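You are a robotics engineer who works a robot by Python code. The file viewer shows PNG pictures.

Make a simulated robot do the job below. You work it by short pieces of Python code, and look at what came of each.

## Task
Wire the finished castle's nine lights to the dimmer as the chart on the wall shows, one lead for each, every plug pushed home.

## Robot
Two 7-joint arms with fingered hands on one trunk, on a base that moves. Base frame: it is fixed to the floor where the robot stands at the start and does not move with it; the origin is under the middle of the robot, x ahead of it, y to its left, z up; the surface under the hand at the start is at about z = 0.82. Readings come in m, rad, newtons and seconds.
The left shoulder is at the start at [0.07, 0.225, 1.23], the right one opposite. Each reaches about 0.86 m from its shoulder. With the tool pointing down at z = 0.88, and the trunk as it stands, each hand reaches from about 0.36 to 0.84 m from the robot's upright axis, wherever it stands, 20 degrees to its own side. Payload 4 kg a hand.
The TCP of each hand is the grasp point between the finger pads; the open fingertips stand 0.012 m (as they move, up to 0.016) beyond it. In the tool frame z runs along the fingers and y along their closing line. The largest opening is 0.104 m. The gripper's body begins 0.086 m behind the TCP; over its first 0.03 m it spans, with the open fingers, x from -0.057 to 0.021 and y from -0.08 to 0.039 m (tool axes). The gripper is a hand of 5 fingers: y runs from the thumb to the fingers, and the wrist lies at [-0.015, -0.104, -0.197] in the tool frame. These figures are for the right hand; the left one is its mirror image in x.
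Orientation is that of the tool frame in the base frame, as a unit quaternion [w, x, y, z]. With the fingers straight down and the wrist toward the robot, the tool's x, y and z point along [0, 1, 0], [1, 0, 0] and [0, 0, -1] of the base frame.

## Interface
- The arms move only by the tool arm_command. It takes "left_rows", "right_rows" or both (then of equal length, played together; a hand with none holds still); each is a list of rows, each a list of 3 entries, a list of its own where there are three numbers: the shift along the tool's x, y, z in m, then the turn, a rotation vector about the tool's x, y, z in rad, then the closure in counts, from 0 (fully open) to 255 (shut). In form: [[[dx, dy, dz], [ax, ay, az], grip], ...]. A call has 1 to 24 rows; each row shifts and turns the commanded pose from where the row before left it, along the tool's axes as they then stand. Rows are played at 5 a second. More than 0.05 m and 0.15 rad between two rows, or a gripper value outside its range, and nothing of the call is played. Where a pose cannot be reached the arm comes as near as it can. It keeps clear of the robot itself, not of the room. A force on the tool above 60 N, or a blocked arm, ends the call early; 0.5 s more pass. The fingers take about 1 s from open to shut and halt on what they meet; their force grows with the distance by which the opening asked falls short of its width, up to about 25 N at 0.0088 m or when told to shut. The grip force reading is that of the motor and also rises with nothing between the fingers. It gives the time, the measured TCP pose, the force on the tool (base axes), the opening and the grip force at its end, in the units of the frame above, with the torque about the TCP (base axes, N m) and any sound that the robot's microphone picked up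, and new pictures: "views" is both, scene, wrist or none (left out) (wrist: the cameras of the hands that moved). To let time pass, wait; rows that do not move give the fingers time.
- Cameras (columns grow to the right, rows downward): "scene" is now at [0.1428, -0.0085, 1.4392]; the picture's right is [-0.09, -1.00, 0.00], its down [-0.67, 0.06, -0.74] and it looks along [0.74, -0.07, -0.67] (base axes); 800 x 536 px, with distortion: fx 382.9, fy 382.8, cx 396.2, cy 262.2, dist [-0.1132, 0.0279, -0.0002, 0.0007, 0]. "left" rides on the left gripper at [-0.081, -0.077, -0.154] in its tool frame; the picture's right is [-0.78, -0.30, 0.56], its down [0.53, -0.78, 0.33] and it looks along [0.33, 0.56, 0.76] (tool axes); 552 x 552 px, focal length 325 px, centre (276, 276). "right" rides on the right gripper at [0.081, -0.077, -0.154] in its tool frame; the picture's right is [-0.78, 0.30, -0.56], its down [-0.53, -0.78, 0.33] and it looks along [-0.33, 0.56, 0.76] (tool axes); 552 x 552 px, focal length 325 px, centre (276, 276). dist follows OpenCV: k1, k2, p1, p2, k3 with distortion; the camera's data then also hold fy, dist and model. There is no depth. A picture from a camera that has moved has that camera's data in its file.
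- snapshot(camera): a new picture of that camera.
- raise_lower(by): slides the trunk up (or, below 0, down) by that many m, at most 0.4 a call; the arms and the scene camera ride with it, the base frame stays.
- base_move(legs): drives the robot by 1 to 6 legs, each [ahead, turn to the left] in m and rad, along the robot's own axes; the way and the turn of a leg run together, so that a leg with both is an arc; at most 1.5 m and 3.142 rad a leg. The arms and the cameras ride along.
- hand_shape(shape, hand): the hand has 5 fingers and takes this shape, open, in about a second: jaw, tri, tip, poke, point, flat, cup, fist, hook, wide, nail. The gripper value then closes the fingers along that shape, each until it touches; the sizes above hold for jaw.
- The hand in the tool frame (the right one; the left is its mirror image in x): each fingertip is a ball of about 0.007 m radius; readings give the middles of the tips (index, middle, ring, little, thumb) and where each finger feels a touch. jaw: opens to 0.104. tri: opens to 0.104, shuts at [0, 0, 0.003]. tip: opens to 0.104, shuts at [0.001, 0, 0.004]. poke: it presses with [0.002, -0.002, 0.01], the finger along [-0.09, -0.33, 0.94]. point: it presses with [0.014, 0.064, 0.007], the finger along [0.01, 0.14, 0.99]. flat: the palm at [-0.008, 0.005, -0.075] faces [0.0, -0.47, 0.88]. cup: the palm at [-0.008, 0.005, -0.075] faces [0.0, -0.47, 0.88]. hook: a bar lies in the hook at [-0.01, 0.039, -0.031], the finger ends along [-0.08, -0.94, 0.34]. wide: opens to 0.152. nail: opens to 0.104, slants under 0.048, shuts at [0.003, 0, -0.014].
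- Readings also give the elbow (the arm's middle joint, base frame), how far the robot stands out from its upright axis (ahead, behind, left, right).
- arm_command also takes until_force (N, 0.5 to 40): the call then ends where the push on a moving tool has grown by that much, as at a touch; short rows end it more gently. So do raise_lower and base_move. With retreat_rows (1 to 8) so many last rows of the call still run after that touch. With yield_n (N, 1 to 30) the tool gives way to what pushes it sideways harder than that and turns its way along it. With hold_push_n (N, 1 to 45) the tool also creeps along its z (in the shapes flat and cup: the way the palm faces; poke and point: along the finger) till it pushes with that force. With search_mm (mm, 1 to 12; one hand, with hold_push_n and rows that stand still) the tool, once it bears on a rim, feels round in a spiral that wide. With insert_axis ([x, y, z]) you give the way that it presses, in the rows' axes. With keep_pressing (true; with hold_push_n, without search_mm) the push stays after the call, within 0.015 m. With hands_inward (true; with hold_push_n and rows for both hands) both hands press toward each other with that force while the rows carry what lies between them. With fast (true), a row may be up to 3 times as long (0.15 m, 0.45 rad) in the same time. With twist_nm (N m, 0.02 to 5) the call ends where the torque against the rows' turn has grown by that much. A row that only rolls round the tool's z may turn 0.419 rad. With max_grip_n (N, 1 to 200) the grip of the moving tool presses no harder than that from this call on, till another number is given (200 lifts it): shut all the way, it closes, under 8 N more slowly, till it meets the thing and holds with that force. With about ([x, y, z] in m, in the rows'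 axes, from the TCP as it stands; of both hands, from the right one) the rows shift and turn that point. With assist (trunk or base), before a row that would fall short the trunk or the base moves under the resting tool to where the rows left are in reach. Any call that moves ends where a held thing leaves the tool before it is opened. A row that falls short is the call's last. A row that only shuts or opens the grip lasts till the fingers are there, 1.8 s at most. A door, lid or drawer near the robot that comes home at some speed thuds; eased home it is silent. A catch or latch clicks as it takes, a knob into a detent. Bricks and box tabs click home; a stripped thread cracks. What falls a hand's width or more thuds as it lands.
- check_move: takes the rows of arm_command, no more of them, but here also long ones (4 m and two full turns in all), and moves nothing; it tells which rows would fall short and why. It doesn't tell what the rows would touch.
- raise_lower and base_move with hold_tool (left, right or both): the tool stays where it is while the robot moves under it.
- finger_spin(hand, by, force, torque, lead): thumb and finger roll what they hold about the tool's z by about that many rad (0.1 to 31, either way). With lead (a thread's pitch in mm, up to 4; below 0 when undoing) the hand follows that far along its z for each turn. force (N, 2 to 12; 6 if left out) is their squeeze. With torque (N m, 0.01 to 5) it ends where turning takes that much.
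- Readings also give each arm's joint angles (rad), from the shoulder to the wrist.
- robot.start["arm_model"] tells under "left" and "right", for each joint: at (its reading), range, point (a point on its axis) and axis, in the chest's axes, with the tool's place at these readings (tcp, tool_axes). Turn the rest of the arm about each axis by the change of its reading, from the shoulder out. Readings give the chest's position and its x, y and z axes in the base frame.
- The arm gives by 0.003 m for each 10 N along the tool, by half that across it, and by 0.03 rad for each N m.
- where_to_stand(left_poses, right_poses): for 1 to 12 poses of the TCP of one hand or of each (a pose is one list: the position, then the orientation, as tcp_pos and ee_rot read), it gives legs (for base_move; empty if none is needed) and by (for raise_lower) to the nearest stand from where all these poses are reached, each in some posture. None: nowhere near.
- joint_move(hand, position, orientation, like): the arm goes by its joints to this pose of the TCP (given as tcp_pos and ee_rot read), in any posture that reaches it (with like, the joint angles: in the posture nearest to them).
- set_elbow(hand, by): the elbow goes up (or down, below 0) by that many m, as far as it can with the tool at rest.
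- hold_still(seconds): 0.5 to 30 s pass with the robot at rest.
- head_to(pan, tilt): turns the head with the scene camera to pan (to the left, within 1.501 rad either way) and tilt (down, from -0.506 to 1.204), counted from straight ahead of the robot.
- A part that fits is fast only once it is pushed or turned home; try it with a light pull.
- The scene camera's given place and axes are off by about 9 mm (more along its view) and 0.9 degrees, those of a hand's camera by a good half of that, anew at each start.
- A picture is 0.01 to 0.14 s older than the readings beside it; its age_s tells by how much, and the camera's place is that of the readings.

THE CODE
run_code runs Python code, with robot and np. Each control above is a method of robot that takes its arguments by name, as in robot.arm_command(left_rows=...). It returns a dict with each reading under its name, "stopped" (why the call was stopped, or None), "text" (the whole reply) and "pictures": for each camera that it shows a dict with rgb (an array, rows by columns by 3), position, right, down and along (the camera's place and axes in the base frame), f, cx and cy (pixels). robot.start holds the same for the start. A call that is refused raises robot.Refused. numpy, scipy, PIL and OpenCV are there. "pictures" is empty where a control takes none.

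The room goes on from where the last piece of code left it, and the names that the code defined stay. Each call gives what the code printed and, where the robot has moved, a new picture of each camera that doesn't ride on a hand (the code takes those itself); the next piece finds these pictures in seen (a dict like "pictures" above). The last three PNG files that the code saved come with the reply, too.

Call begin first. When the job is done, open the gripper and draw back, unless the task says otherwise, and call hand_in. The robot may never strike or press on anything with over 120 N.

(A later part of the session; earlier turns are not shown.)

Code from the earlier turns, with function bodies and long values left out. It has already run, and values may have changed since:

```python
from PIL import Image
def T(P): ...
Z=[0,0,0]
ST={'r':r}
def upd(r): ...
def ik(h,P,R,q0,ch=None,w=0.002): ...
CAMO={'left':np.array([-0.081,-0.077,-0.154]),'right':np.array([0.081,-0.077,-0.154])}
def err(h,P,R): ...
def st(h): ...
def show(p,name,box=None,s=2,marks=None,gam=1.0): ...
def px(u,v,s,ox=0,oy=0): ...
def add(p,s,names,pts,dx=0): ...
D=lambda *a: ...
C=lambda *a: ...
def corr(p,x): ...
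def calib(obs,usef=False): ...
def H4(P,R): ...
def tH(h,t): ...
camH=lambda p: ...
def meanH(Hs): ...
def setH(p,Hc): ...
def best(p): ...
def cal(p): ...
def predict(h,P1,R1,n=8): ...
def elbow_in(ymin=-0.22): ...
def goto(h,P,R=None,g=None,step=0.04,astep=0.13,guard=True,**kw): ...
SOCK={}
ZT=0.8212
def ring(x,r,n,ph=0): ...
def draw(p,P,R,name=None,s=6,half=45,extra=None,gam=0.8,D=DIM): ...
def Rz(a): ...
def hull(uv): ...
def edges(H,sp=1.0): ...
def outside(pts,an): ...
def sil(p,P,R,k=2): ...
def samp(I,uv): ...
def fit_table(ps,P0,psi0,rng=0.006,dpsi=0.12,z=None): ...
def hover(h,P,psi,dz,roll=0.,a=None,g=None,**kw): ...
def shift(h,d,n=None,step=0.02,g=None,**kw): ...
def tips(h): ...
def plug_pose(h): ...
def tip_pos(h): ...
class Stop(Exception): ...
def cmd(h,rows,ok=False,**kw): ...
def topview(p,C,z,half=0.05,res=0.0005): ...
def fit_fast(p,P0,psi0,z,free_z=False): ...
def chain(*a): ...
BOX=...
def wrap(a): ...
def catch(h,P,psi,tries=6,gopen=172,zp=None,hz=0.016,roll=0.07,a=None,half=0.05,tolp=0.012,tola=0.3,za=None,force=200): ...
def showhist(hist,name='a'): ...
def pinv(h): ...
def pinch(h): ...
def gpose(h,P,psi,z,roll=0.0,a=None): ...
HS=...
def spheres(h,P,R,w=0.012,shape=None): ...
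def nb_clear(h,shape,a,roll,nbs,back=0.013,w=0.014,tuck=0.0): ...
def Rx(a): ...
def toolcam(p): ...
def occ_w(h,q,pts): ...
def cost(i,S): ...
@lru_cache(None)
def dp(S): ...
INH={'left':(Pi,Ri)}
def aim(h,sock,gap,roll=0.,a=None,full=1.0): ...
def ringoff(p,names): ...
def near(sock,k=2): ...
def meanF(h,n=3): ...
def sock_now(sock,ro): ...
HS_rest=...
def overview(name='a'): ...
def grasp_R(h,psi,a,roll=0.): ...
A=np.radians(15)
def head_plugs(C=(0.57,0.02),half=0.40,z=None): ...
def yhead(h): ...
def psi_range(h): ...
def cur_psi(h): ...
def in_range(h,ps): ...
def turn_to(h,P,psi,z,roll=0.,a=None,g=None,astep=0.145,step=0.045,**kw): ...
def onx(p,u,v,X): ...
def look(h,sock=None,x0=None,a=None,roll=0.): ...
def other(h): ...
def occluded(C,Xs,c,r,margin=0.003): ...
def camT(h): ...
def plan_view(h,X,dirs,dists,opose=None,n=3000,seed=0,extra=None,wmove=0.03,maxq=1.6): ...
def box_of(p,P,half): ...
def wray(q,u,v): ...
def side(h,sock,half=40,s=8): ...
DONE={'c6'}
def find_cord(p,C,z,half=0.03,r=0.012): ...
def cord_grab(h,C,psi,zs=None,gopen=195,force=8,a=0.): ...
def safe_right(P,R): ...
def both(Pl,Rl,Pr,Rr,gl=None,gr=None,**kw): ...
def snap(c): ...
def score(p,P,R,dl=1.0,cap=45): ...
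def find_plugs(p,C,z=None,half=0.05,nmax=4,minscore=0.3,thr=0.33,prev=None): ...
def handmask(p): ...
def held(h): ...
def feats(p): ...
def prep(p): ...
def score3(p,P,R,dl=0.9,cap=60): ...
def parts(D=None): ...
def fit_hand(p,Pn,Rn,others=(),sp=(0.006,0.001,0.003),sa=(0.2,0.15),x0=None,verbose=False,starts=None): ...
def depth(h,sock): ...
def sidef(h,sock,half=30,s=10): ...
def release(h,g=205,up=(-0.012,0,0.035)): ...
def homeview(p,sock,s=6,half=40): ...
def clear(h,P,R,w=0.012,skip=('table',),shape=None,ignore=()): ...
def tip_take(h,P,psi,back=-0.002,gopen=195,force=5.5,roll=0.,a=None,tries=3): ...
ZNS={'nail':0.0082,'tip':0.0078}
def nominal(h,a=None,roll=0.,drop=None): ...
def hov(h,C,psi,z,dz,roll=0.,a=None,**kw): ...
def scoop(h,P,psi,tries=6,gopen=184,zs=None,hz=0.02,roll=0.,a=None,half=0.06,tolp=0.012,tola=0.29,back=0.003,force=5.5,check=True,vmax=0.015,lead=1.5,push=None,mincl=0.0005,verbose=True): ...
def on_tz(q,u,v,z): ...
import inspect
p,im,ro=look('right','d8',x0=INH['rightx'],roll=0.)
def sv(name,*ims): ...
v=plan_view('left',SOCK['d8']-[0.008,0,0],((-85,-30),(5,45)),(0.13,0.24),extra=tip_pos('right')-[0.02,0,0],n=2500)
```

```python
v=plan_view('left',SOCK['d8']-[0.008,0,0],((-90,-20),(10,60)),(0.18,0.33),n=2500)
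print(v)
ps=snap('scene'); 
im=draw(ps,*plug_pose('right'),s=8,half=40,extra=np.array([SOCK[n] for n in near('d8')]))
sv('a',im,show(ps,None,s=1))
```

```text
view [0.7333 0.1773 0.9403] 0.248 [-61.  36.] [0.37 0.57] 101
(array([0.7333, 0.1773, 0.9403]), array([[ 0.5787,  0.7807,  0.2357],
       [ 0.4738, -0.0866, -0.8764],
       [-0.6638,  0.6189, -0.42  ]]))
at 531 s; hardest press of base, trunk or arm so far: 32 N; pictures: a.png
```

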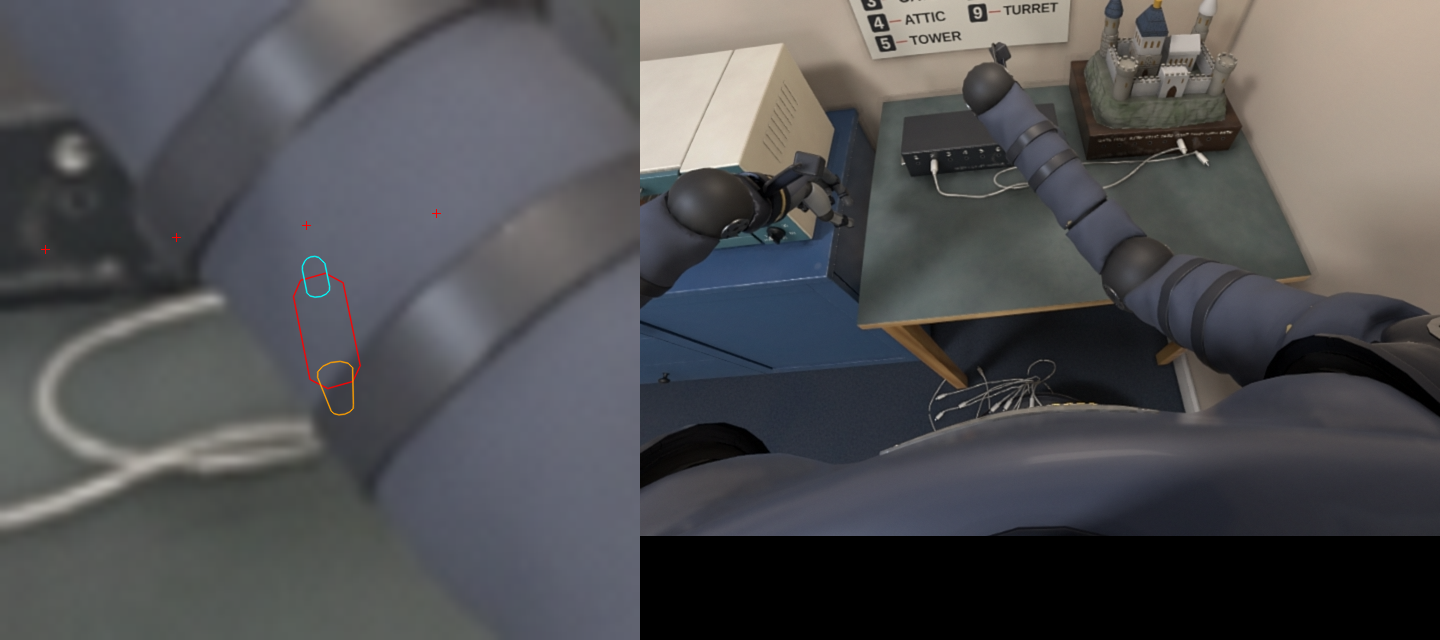

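```python
h='right'
Pn,Rn=nominal(h)
Pi,Ri,x,s=fit_hand(p,Pn,Rn,x0=INH['rightx'],sa=(0.08,0.15),verbose=True)
print(x,s); INH[h]=(Pi,Ri); INH[h+'x']=x
Pa,Ra=aim(h,'d8',0.004,roll=0.25); print(clear(h,*aim(h,'d8',-0.009,roll=0.25),0.007), ik(h,Pa,Ra,np.array(ST['r']['right_joint angles'])))
r=goto(h,Pa,Ra,step=0.006); st(h); print(depth(h,'d8'))
r=shift(h,[0.010,0,0],n=12,until_force=2.5,ok=True); print(r['stopped']); st(h); print(depth(h,'d8'))
p=cal(snap(h)); q=toolcam(p); im=draw(q,*INH[h],s=6,half=50); sv('a',im)
```

```text
-0.578 [ 2.4 -0.7  0.5 -1.5  0.9 11.1] tip [23.3  0.3  2.1]
-0.578 [ 2.3 -0.8  0.2 -1.5  0.9 18.1] tip [23.2  0.1  1.7]
[ 2.3842 -0.6649  0.5235 -1.4733  0.8997 11.0948] 0.5782109873408537
(0.0055, 'dimmer', 0) (array([ 0.6774, -0.1762, -0.4544,  1.2377, -0.2921, -1.988 ,  2.0746]), np.float64(1.3178561573359456e-06))
right P [0.6762 0.0958 0.8649] F [-0.3875 -0.768   0.3   ] w 0.0078 gf 5.3 elb [ 0.3789 -0.0123  0.9922] q [0.695, -0.148, -0.51, 1.229, -0.227, -1.995, 2.124] t 534.8
[-2.4251 -0.4601 -0.4507]
stopped in row 8 (right hand): the force on the tool changed by as much as was asked; the commanded pose now lies on the row's line, as far along as the tool got
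right P [0.6802 0.0958 0.8636] F [-2.0224 -0.0083 -0.4   ] w 0.0068 gf 5.7 elb [ 0.3977 -0.0353  1.0056] q [0.764, -0.065, -0.656, 1.201, -0.024, -1.991, 2.241] t 536.9
[ 1.6196 -0.4435 -1.7507]
at 537 s; hardest press of base, trunk or arm so far: 32 N; pictures: scene, a.png
```

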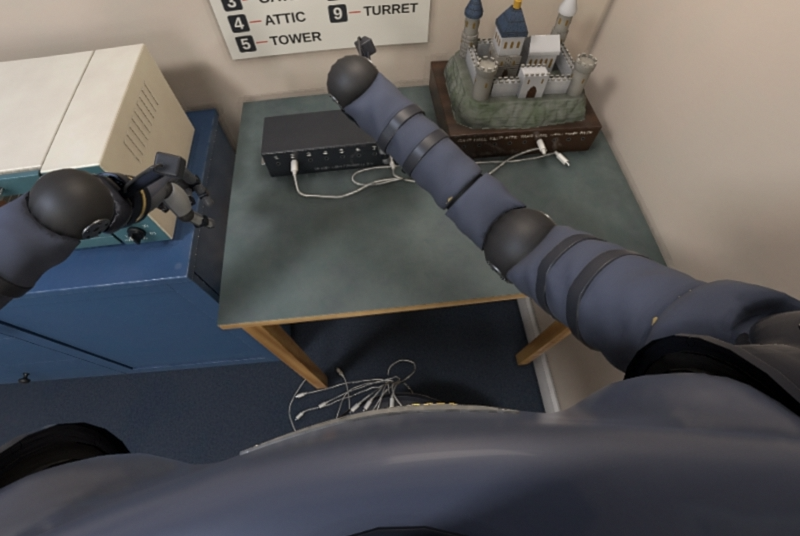

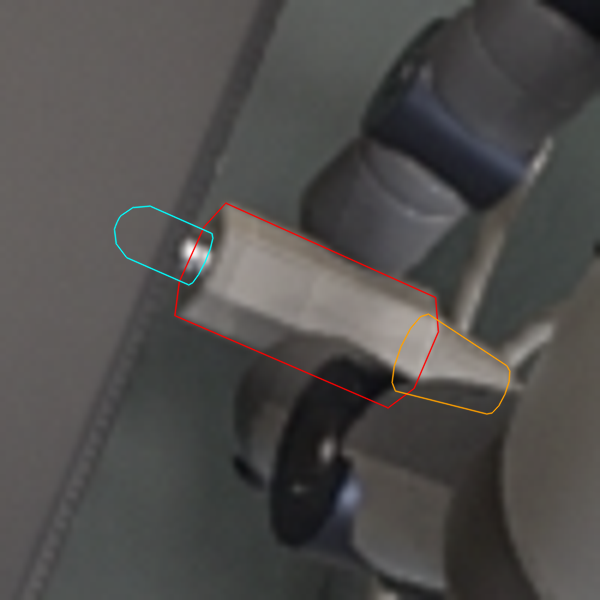

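```python
r=shift(h,[0.004,0,0],n=6,until_force=4,max_grip_n=10,ok=True); print(r['stopped'],r.get('heard')); st(h); print(depth(h,'d8'))
p=cal(snap(h)); q=toolcam(p); im=draw(q,*INH[h],s=6,half=50); sv('a',im,homeview(p,'d8'))
```

```text
stopped in row 6 (right hand): the force on the tool changed by as much as was asked; the commanded pose now lies on the row's line, as far along as the tool got None
right P [0.6808 0.0962 0.8637] F [-2.3641 -1.0728  0.1   ] w 0.0039 gf 10.6 elb [ 0.4071 -0.0518  1.0136] q [0.808, -0.016, -0.75, 1.194, 0.101, -1.986, 2.313] t 542.3
[ 2.157  -0.0506 -1.6985]
at 542 s; hardest press of base, trunk or arm so far: 32 N; pictures: scene, a.png
```

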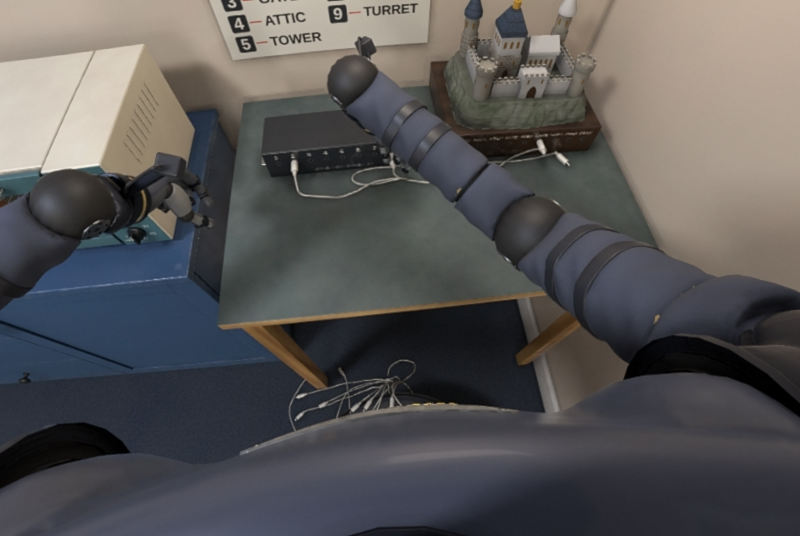

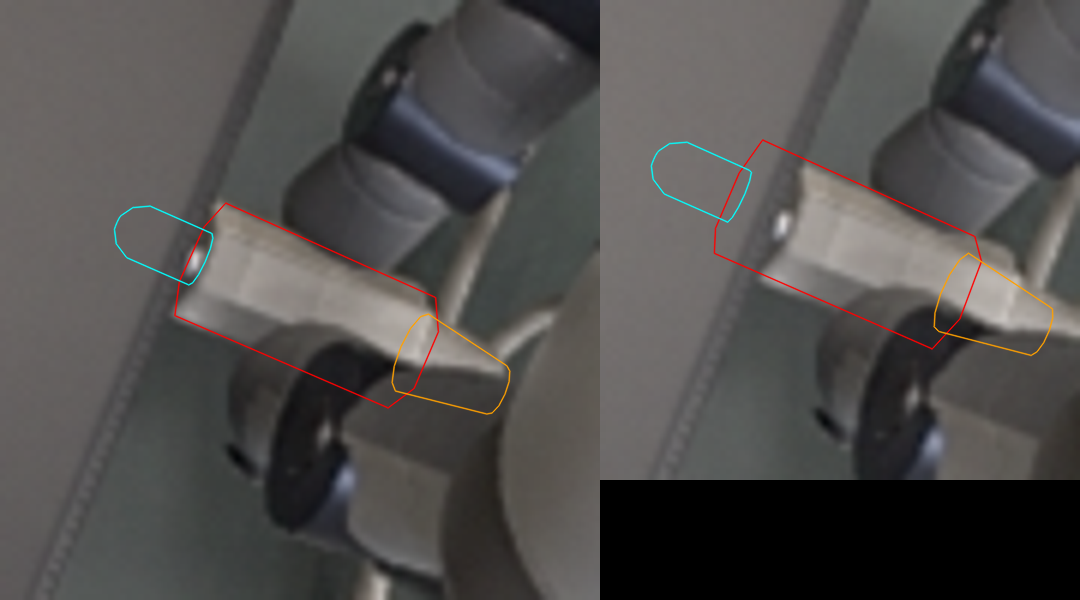

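```python
def pushhome(h,sock,first=True,maxn=4,gmax=20):
    for k in range(maxn):
        if k==0 and first: r=shift(h,[0.007,0,0],n=9,until_force=8,max_grip_n=14,ok=True)
        else: r=shift(h,[0.0045,0,0],n=6,until_force=7,max_grip_n=gmax,ok=True)
        F=T(ST['r'][h+'_wrist_force']); print(k,bool(r['stopped']),r.get('heard'),F.round(1),depth(h,sock).round(1),round(ST['r'][h+'_grip_width'],4))
        if r.get('heard') and 'snap' in r['heard']: return True
        if F[0]<-17: return False
    return False
ok=pushhome(h,'d8',maxn=3); print(ok)
p=cal(snap(h)); q=toolcam(p); im=draw(q,*INH[h],s=6,half=50); sv('a',im,homeview(p,'d8'))
```

```text
0 True None [-2.5  0.3  0. ] [ 8.1 -1.3 -1.3] 0.0047
1 False snap [-7.2 -1.5  1.7] [ 8.6 -0.3  0.5] 0.0029
True
at 550 s; hardest press of base, trunk or arm so far: 32 N; pictures: scene, a.png
```

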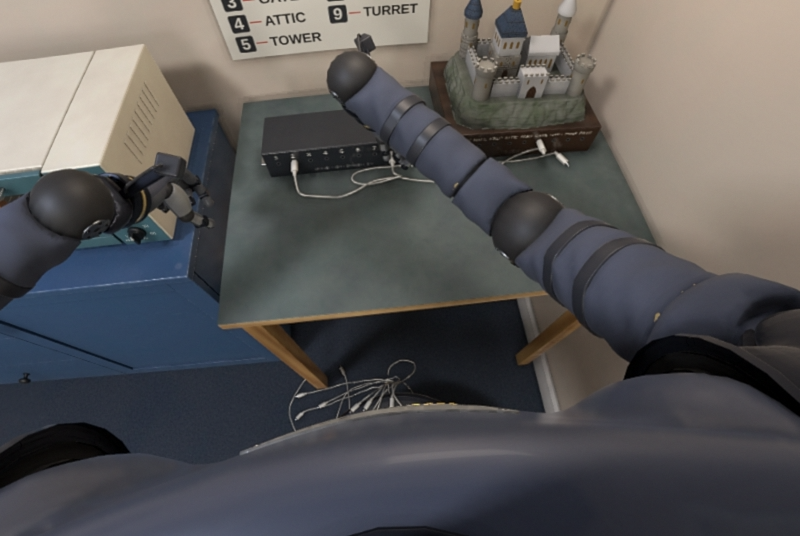

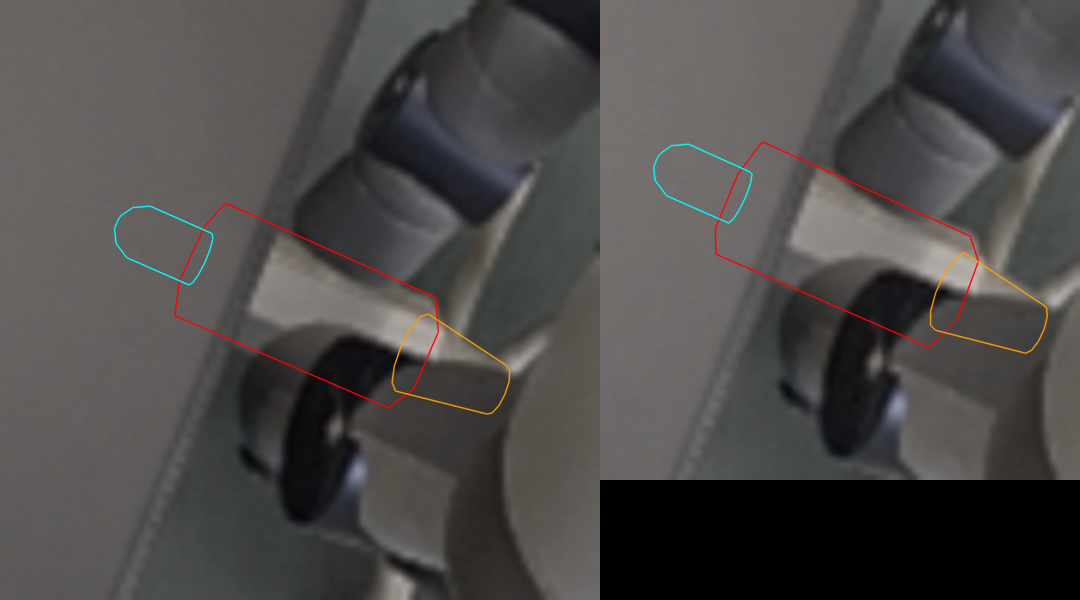

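```python
release(h); DONE.add('d8'); st(h)
p=cal(snap(h)); im=homeview(p,'d8')
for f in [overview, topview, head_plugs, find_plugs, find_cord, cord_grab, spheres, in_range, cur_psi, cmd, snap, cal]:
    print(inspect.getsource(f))
print(BOX, ZNS, CAMO, HS)
r=turn_to(h,(0.60,-0.10),cur_psi(h),0.95,g=190); st(h)
ps=snap('scene'); p=cal(snap(h))
sv('a',im,show(p,None,s=1))
```

```text
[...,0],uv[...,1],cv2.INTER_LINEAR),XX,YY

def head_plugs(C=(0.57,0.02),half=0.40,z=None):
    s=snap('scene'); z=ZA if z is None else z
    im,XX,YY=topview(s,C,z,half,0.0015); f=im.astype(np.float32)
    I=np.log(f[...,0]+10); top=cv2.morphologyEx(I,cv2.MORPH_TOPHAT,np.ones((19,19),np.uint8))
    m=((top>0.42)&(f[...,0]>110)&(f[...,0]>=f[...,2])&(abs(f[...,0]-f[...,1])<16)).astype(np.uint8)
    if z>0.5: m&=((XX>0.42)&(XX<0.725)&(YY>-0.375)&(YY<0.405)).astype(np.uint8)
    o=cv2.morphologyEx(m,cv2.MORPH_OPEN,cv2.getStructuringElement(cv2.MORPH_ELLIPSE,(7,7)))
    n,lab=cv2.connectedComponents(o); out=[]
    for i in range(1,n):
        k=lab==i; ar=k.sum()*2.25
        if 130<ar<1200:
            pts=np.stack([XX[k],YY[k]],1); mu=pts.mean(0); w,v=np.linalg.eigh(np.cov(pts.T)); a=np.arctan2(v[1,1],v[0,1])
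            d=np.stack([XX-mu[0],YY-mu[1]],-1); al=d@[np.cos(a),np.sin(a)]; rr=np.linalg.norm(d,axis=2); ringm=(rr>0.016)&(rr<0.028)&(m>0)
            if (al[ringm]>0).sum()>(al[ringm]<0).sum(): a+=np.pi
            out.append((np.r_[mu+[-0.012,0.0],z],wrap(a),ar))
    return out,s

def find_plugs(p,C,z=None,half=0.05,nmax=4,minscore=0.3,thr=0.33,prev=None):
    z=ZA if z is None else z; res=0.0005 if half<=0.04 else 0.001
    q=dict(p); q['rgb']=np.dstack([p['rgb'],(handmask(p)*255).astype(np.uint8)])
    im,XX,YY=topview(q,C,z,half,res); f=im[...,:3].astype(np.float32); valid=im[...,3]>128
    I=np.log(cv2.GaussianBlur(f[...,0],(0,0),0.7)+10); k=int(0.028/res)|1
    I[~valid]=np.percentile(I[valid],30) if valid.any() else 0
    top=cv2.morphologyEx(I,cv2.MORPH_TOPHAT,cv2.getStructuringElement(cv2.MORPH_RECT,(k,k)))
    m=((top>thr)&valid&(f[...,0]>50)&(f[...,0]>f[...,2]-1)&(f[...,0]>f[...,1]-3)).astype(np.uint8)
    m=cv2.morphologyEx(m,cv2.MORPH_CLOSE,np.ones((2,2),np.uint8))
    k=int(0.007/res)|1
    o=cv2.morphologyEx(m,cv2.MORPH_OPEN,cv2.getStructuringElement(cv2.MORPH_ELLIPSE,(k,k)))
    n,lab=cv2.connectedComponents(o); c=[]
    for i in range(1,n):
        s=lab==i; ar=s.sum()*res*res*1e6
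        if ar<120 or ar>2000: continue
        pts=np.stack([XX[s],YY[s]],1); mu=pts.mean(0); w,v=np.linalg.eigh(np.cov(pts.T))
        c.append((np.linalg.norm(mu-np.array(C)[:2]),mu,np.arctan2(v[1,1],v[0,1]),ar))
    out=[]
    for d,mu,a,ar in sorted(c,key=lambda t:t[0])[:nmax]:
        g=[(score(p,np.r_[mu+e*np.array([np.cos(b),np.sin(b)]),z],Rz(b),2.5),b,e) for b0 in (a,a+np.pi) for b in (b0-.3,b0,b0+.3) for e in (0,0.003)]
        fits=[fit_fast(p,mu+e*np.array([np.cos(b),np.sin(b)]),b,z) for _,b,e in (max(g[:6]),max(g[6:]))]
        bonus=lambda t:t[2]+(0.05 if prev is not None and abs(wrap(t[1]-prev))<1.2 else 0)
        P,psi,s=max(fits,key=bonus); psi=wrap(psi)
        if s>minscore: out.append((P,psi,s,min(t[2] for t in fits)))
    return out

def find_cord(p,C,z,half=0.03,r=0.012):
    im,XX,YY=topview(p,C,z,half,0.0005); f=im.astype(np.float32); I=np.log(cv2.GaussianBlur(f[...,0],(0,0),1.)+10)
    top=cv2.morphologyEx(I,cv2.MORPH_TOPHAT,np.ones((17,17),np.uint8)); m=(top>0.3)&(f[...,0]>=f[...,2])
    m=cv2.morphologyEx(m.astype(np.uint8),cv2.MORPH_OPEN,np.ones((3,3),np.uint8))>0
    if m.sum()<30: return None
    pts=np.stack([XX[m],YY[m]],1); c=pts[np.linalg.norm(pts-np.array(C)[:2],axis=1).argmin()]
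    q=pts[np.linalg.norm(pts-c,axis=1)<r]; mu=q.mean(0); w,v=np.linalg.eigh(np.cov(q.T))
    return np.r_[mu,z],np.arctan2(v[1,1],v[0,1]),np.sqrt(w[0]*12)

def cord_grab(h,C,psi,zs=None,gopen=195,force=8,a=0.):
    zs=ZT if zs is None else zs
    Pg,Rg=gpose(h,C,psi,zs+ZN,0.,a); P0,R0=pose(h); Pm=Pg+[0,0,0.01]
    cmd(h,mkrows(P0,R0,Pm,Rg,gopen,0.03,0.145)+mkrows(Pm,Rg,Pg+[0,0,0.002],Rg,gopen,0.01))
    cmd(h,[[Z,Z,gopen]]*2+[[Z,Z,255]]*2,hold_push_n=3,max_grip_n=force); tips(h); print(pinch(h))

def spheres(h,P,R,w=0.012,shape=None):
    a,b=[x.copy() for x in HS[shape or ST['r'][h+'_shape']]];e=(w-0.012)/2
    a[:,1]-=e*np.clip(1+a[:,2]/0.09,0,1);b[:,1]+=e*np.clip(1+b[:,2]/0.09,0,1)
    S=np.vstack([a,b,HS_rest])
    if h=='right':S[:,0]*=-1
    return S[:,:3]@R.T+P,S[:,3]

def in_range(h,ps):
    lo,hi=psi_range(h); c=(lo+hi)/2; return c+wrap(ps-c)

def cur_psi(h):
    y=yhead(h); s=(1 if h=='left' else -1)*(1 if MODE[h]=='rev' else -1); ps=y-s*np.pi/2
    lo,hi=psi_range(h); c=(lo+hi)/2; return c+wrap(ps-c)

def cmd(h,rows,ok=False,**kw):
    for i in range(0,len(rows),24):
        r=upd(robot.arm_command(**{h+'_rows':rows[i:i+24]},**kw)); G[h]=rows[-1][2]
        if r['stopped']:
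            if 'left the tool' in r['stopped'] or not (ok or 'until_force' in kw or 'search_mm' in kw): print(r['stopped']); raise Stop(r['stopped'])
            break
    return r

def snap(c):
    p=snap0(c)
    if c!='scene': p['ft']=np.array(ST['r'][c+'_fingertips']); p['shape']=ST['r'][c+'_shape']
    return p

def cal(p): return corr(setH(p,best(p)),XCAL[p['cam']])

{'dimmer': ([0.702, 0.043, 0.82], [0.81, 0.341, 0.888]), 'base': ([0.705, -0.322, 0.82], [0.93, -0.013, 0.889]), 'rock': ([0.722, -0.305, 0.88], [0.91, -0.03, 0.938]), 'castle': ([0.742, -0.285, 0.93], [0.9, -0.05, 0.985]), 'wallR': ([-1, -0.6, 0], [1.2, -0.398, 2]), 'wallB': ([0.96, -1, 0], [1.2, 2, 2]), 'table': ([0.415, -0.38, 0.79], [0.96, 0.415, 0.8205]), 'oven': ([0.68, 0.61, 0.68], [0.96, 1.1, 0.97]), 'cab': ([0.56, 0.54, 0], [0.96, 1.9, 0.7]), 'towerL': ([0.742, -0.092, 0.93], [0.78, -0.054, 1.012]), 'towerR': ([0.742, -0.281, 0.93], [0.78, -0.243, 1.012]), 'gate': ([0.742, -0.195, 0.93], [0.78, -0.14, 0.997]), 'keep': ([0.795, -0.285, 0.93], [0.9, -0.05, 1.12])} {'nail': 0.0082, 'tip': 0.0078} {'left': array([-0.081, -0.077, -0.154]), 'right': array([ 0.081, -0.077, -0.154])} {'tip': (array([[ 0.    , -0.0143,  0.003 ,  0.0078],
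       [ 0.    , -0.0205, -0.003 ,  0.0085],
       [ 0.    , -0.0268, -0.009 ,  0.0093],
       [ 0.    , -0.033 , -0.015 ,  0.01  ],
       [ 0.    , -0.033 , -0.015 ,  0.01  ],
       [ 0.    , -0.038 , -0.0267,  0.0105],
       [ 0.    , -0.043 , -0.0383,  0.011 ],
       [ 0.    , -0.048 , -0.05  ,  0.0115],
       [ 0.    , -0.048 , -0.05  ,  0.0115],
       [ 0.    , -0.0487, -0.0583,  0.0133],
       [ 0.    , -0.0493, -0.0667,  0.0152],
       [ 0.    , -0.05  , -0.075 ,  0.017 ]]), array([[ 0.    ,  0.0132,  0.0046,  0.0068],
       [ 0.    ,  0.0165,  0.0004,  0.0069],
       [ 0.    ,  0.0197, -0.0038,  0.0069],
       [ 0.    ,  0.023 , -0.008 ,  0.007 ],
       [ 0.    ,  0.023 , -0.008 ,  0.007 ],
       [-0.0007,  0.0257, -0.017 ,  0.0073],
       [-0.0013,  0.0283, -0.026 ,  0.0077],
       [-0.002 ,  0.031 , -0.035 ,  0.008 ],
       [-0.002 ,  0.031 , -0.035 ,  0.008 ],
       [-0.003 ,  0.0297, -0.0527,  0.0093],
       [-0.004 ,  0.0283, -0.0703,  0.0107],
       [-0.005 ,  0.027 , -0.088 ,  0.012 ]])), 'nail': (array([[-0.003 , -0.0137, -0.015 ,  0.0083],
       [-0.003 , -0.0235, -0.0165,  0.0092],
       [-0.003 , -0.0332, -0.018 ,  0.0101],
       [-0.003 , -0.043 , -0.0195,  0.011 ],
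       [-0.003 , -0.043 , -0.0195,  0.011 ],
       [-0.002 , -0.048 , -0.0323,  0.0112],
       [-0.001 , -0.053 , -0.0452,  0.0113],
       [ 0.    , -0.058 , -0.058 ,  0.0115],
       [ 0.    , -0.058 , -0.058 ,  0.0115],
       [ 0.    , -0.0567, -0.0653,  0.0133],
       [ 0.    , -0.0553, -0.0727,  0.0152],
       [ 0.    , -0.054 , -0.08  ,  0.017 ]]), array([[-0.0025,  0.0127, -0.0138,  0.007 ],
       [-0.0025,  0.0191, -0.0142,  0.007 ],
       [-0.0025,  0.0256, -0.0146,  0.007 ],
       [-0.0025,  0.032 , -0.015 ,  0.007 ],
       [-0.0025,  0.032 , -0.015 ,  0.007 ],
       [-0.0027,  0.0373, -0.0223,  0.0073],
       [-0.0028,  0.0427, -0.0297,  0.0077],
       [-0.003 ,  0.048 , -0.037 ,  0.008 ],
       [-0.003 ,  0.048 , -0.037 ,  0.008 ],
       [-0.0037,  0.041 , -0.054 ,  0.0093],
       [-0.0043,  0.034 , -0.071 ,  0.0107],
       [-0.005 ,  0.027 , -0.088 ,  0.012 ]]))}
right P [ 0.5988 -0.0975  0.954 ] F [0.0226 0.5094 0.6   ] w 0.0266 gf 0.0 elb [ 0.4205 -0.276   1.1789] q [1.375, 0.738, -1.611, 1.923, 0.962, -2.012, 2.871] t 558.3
at 558 s; hardest press of base, trunk or arm so far: 32 N; pictures: scene, a.png
```

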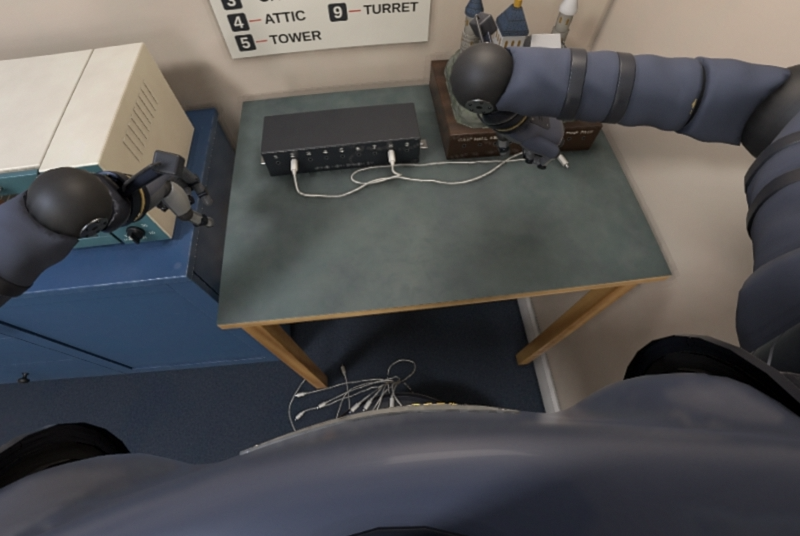

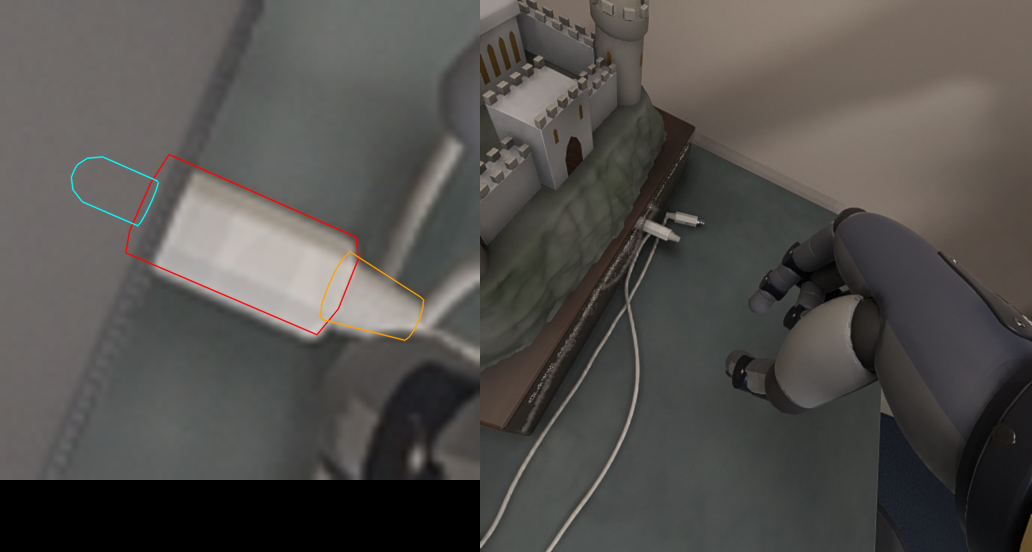

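```python
f=find_plugs(p,(0.675,-0.255),half=0.04,nmax=2); print([(x[0],np.degrees(x[1]),x[2]) for x in f])
P,psi=f[0][:2]
for a in (0,0.13,0.26,0.4,-0.2):
  for roll in (-0.4,-0.2,0,0.2,0.4):
    Pg,Rg=gpose(h,P,in_range(h,psi),ZT+0.0078,roll,a); print(a,roll,clear(h,Pg,Rg,0.024), clear(h,*gpose(h,P,psi+np.pi,ZT+0.0078,roll,a),0.024))
print(HS_rest, A)
sv('a',draw(p,P,Rz(psi)))
```

```text
[(array([ 0.6796, -0.2499,  0.8264]), np.float64(-162.10882259238872), np.float64(0.7338911912624878)), (array([ 0.6963, -0.2226,  0.8264]), np.float64(-8.243718779844519), np.float64(0.5449299851091709))]
0 -0.4 (-0.0584, 'wallR', 67) (-0.0163, 'rock', 68)
0 -0.2 (-0.0278, 'wallR', 67) (-0.0096, 'castle', 69)
0 0 (-0.0198, 'base', 51) (-0.0162, 'gate', 68)
0 0.2 (-0.019, 'base', 51) (-0.0232, 'gate', 68)
0 0.4 (-0.0162, 'base', 51) (-0.0064, 'base', 22)
0.13 -0.4 (-0.0491, 'wallR', 67) (0.0051, 'c6', 6)
0.13 -0.2 (-0.0293, 'rock', 64) (-0.0002, 'c6', 6)
0.13 0 (-0.0256, 'base', 51) (0.0021, 'c6', 5)
0.13 0.2 (-0.03, 'towerR', 66) (-0.0038, 'gate', 68)
0.13 0.4 (-0.0224, 'base', 51) (-0.0069, 'towerR', 68)
0.26 -0.4 (-0.042, 'rock', 63) (0.0096, 'c6', 6)
0.26 -0.2 (-0.0367, 'rock', 64) (0.0051, 'c6', 6)
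0.26 0 (-0.0341, 'castle', 64) (0.0054, 'c6', 5)
0.26 0.2 (-0.0439, 'towerR', 66) (0.0098, 'c6', 5)
0.26 0.4 (-0.0385, 'towerR', 66) (0.0041, 'towerR', 68)
0.4 -0.4 (-0.0473, 'rock', 63) (0.0126, 'base', 12)
0.4 -0.2 (-0.0456, 'rock', 63) (0.0108, 'c6', 6)
0.4 0 (-0.0436, 'castle', 64) (0.0092, 'c6', 5)
0.4 0.2 (-0.0554, 'towerR', 65) (0.0119, 'c6', 3)
0.4 0.4 (-0.0449, 'castle', 65) (0.0128, 'base', 12)
-0.2 -0.4 (-0.0704, 'wallR', 67) (-0.0363, 'rock', 68)
-0.2 -0.2 (-0.04, 'wallR', 67) (-0.0424, 'castle', 69)
-0.2 0 (-0.0121, 'base', 51) (-0.0425, 'castle', 68)
-0.2 0.2 (-0.0087, 'base', 51) (-0.0346, 'gate', 68)
-0.2 0.4 (-0.0085, 'c6', 43) (-0.0237, 'castle', 68)
[[ 0.01   -0.004  -0.047   0.007 ]
 [ 0.01   -0.0013 -0.042   0.0072]
 [ 0.01    0.0013 -0.037   0.0073]
 [ 0.01    0.004  -0.032   0.0075]
 [ 0.01    0.004  -0.032   0.0075]
 [ 0.0107  0.0123 -0.0323  0.0075]
 [ 0.0113  0.0207 -0.0327  0.0075]
 [ 0.012   0.029  -0.033   0.0075]
 [ 0.012   0.029  -0.033   0.0075]
 [ 0.012   0.0283 -0.052   0.009 ]
 [ 0.012   0.0277 -0.071   0.0105]
 [ 0.012   0.027  -0.09    0.012 ]
 [ 0.025  -0.007  -0.055   0.007 ]
 [ 0.0257 -0.004  -0.048   0.0072]
 [ 0.0263 -0.001  -0.041   0.0073]
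 [ 0.027   0.002  -0.034   0.0075]
 [ 0.027   0.002  -0.034   0.0075]
 [ 0.0283  0.0103 -0.0343  0.0075]
 [ 0.0297  0.0187 -0.0347  0.0075]
 [ 0.031   0.027  -0.035   0.0075]
 [ 0.031   0.027  -0.035   0.0075]
 [ 0.0307  0.0263 -0.054   0.009 ]
 [ 0.0303  0.0257 -0.073   0.0105]
 [ 0.03    0.025  -0.092   0.012 ]
 [ 0.036  -0.008  -0.062   0.007 ]
 [ 0.038  -0.0053 -0.056   0.0072]
 [ 0.04   -0.0027 -0.05    0.0073]
 [ 0.042   0.     -0.044   0.0075]
 [ 0.042   0.     -0.044   0.0075]
 [ 0.044   0.0073 -0.0447  0.0075]
 [ 0.046   0.0147 -0.0453  0.0075]
 [ 0.048   0.022  -0.046   0.0075]
 [ 0.048   0.022  -0.046   0.0075]
 [ 0.0473  0.0213 -0.063   0.009 ]
 [ 0.0467  0.0207 -0.08    0.0105]
 [ 0.046   0.02   -0.097   0.012 ]
 [ 0.     -0.02   -0.11    0.022 ]
 [ 0.0117 -0.02   -0.11    0.022 ]
 [ 0.0233 -0.02   -0.11    0.022 ]
 [ 0.035  -0.02   -0.11    0.022 ]
 [ 0.015  -0.05   -0.125   0.036 ]
 [ 0.015  -0.068  -0.149   0.0393]
 [ 0.015  -0.086  -0.173   0.0427]
 [ 0.015  -0.104  -0.197   0.046 ]
 [-0.081  -0.077  -0.154   0.025 ]
 [-0.089  -0.09   -0.172   0.025 ]] 0.2617993877991494
at 558 s; hardest press of base, trunk or arm so far: 32 N; pictures: a.png
```

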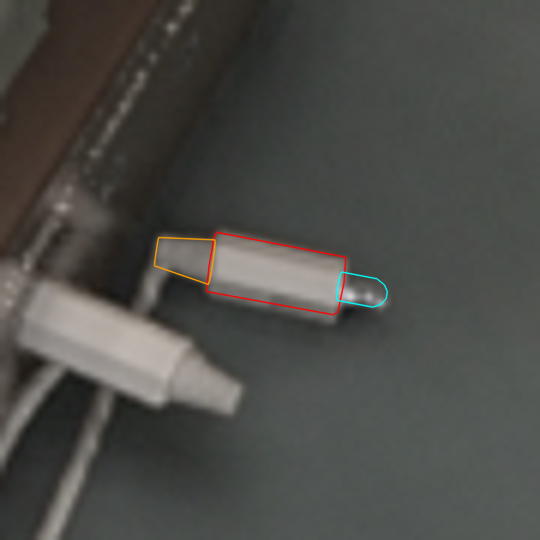

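```python
elbow_in(); st(h)
ok=tip_take(h,P,psi,roll=0.2,a=0.3); print(ok); st(h)
p=cal(snap(h)); sv('a',show(p,None,s=1.5))
```

```text
elbow [ 0.4205 -0.276   1.1789] -> [ 0.4155 -0.2763  1.1819]
right P [ 0.5989 -0.0973  0.9537] F [ 0.3422 -0.2508  0.6   ] w 0.0266 gf 0.0 elb [ 0.4155 -0.2763  1.1819] q [1.374, 0.735, -1.613, 1.922, 0.958, -2.018, 2.871] t 562.3
(0.012, 'c6', 5)
elbow [ 0.4155 -0.2763  1.1819] -> [ 0.4155 -0.2763  1.1819]
elbow [ 0.4155 -0.2763  1.1819] -> [ 0.4155 -0.2763  1.1819]
elbow [ 0.3905 -0.307   1.1785] -> [ 0.3688 -0.2965  1.0964]
elbow [ 0.3437 -0.3192  1.0997] -> [ 0.3015 -0.1815  0.9549]
[ 0.6835 -0.2529  0.8264] -156.00517454178137 0.8017466658076623
right w 0.0064 gf 5.1 idx [0.0008 0.0072 0.004 ] th [-0.0003 -0.0122  0.0029] touch [[0.0001, 0.0029, 0.0063], None, None, None, [-0.0018, -0.0068, 0.0067]] F [-0.1524  0.9883  1.9   ]
True
right P [ 0.681  -0.2535  0.8348] F [-0.1524  0.9883  1.9   ] w 0.0064 gf 5.1 elb [ 0.2869 -0.2254  0.9662] q [0.354, 0.485, -0.037, 1.51, 0.155, -1.445, 1.293] t 575.3
at 575 s; hardest press of base, trunk or arm so far: 32 N; pictures: scene, a.png
```

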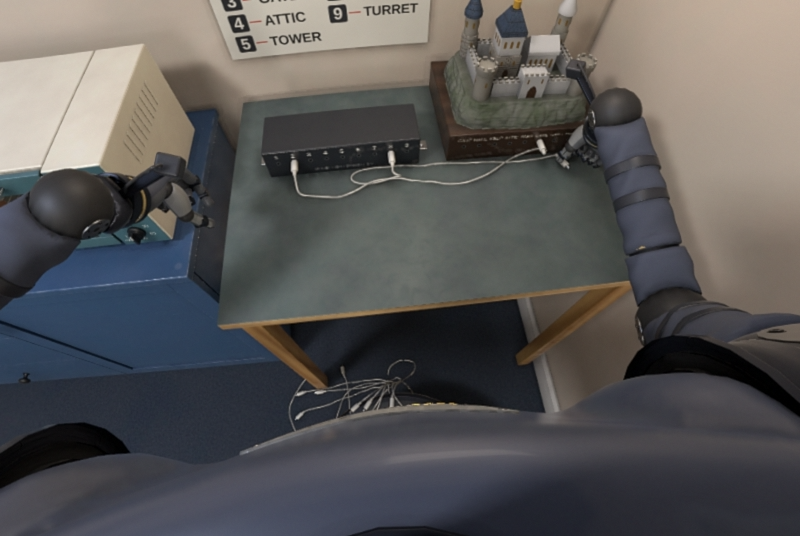

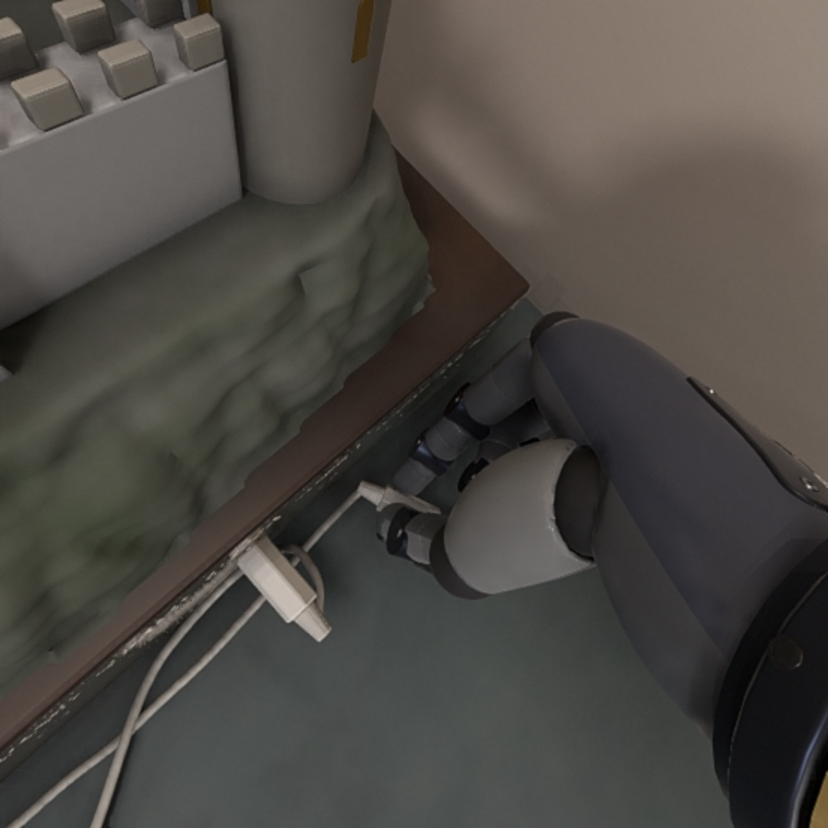

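```python
shift(h,[-0.03,0,0.003],n=3); shift(h,[-0.065,0.06,0.0],step=0.015); tips(h)
shift(h,[0,0,-0.0025],n=2); cmd(h,[[Z,Z,200]]); shift(h,[0,0,0.035],n=2)
p=cal(snap(h)); f=find_plugs(p,pinch(h),half=0.06,nmax=2); print([(x[0],np.degrees(x[1]),x[2]) for x in f]); st(h)
sv('a',show(p,None,s=1.5))
```

```text
right w 0.0001 gf 5.3 idx [0.0012 0.0019 0.0043] th [-0.0001 -0.007   0.0022] touch None F [ 1.2548 -0.9195  3.9   ]
[(array([ 0.588 , -0.1978,  0.8264]), np.float64(-171.4477727981667), np.float64(0.7023494544728387))]
right P [ 0.5849 -0.1927  0.8698] F [-0.0993  1.3001 -0.1   ] w 0.0223 gf 0.0 elb [ 0.2163 -0.2171  0.9406] q [0.108, 0.449, 0.005, 2.0, 0.105, -1.709, 1.388] t 585.3
at 585 s; hardest press of base, trunk or arm so far: 32 N; pictures: scene, a.png
```

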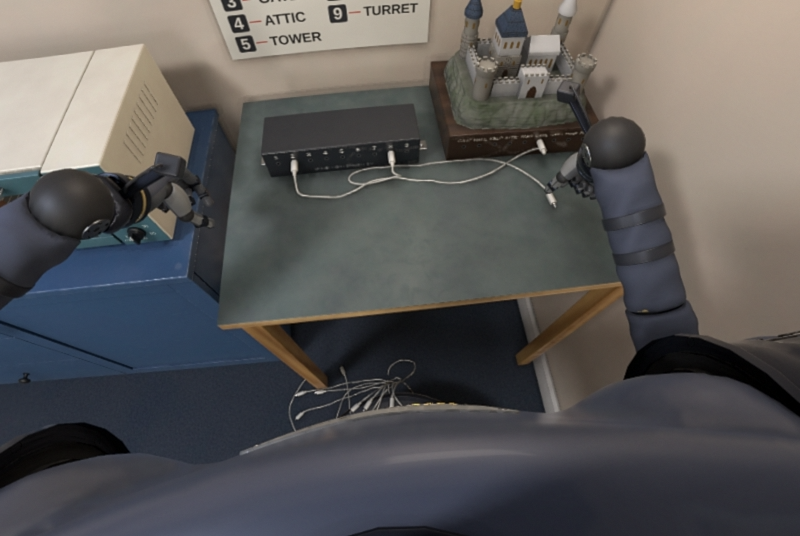

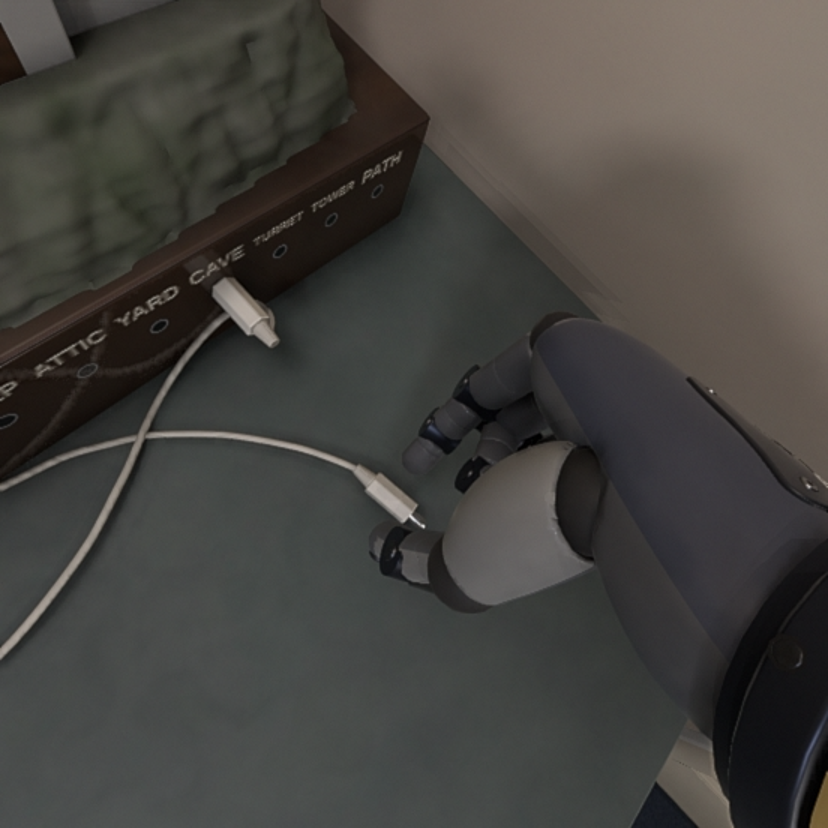

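```python
def chain(pts):
    out=[]
    for a_,b_ in zip(pts[:-1],pts[1:]): out+=[np.array(a_)+(np.array(b_)-np.array(a_))*t for t in np.linspace(0,1,4)]
    return np.array(out)
HS['tip']=(chain([(0,-0.0155,0.003,0.0078),(-0.003,-0.0245,-0.015,0.010),(-0.007,-0.036,-0.05,0.0125),(-0.014,-0.037,-0.075,0.019)]),
           chain([(-0.001,0.0105,0.0044,0.0068),(-0.002,0.0165,-0.008,0.007),(-0.006,0.022,-0.035,0.008),(-0.005,0.027,-0.088,0.012)]))
for roll in (-0.2,-0.1,0,0.1,0.2,0.3): print(roll,clear(h,*aim(h,'c5',-0.009,roll=roll),0.006),clear(h,*aim(h,'c5',-0.009,roll=roll),0.006,skip=('table','base','towerL','gate','castle','rock')))
P,psi=f[0][:2]
r=hov(h,P,in_range(h,psi),ZT+0.0078,0.035,g=184); st(h)
ok,hist=scoop(h,P,in_range(h,psi)); print(ok)
if ok:
    shift(h,[0,0,0.03],n=5); tips(h)
    p,im,ro=look(h); sv('a',im)
```

```text
-0.2 (-0.0222, 'towerL', 68) (0.0092, 'c6', 13)
-0.1 (-0.0124, 'towerL', 68) (0.0083, 'c6', 13)
0 (-0.0041, 'towerL', 68) (0.0069, 'c6', 14)
0.1 (0.0048, 'base', 3) (0.0054, 'c6', 15)
0.2 (0.0035, 'c6', 15) (0.0035, 'c6', 15)
0.3 (0.0016, 'c6', 15) (0.0016, 'c6', 15)
elbow [ 0.2163 -0.2171  0.9406] -> [ 0.2252 -0.1306  0.9148]
right P [ 0.5858 -0.2141  0.8683] F [-0.3727  0.4484  0.1   ] w 0.0273 gf 0.0 elb [ 0.3553 -0.2867  1.069 ] q [0.78, 0.744, -0.548, 0.983, 1.518, -1.878, -1.552] t 595.5
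0 595.5 [ 0.59   -0.1987  0.8264] 190.0 0.53 d 0.0089 ang 0.02 speed 0.0 (0.0176, 'c6', 51)
1 596.6 [ 0.5887 -0.1974  0.8264] 186.0 0.63 d 0.0011 ang 0.06 speed 0.0016 (0.0178, 'c6', 51)
right w 0.0056 gf 5.3 idx [0.     0.0112 0.0041] th [-0.0002 -0.0094  0.0032] touch [[0.0, 0.0059, 0.0058], None, None, None, [0.0, -0.004, 0.005]] F [ 0.0762 -0.4942  0.2   ]
pinch [ 0.5927 -0.1962  0.8296] 597.6 599.2
True
right w 0.0042 gf 5.8 idx [0.     0.0112 0.0041] th [-0.0002 -0.0094  0.0032] touch [[0.0003, 0.0073, 0.0068], None, None, None, [-0.0002, -0.0033, 0.0067]] F [ 0.2739 -0.4637  0.2   ]
in hand [ 3.6  0.3 -1.7 -0.5  0.8  5.9] score 0.57 Pi [0.0026 0.0009 0.0082]
at 601 s; hardest press of base, trunk or arm so far: 32 N; pictures: scene, a.png
```

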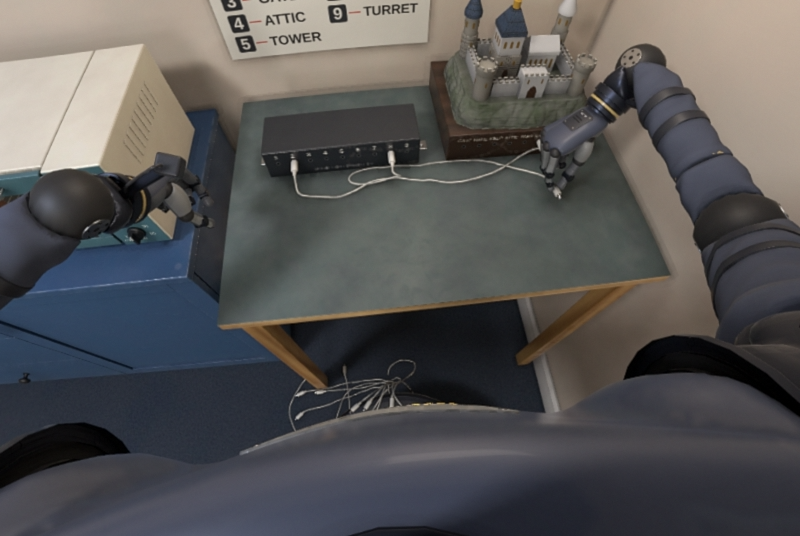

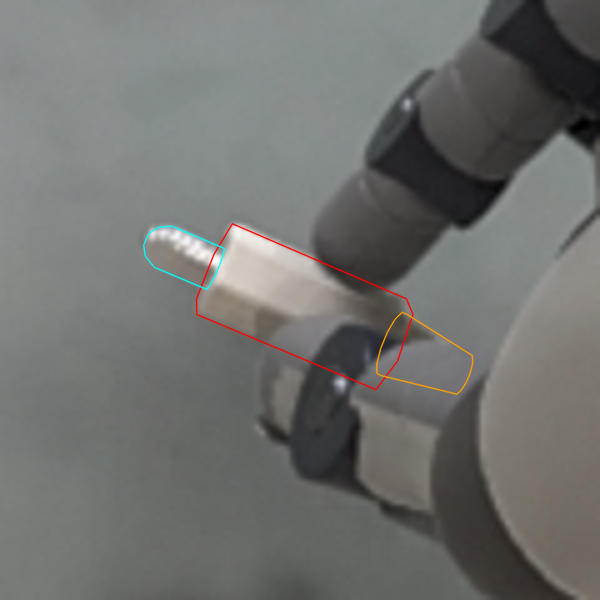

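```python
shift(h,[0,0,-0.02],n=3); tips(h)
upd(robot.hold_still(seconds=2)); tips(h)
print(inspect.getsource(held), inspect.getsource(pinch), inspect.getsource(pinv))
```

```text
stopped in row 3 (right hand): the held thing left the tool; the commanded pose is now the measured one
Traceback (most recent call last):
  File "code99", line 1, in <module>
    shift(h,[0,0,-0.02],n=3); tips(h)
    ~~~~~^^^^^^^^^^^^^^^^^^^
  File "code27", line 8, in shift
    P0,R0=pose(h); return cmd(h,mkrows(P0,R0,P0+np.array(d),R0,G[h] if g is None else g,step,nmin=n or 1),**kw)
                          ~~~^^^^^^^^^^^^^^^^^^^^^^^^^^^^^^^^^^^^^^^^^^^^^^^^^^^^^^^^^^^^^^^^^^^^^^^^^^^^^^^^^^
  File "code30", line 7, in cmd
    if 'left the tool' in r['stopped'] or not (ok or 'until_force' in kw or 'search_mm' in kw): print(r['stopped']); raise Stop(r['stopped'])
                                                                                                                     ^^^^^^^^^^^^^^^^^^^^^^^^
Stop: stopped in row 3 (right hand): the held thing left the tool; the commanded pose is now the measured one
at 605 s; hardest press of base, trunk or arm so far: 32 N; pictures: scene
```

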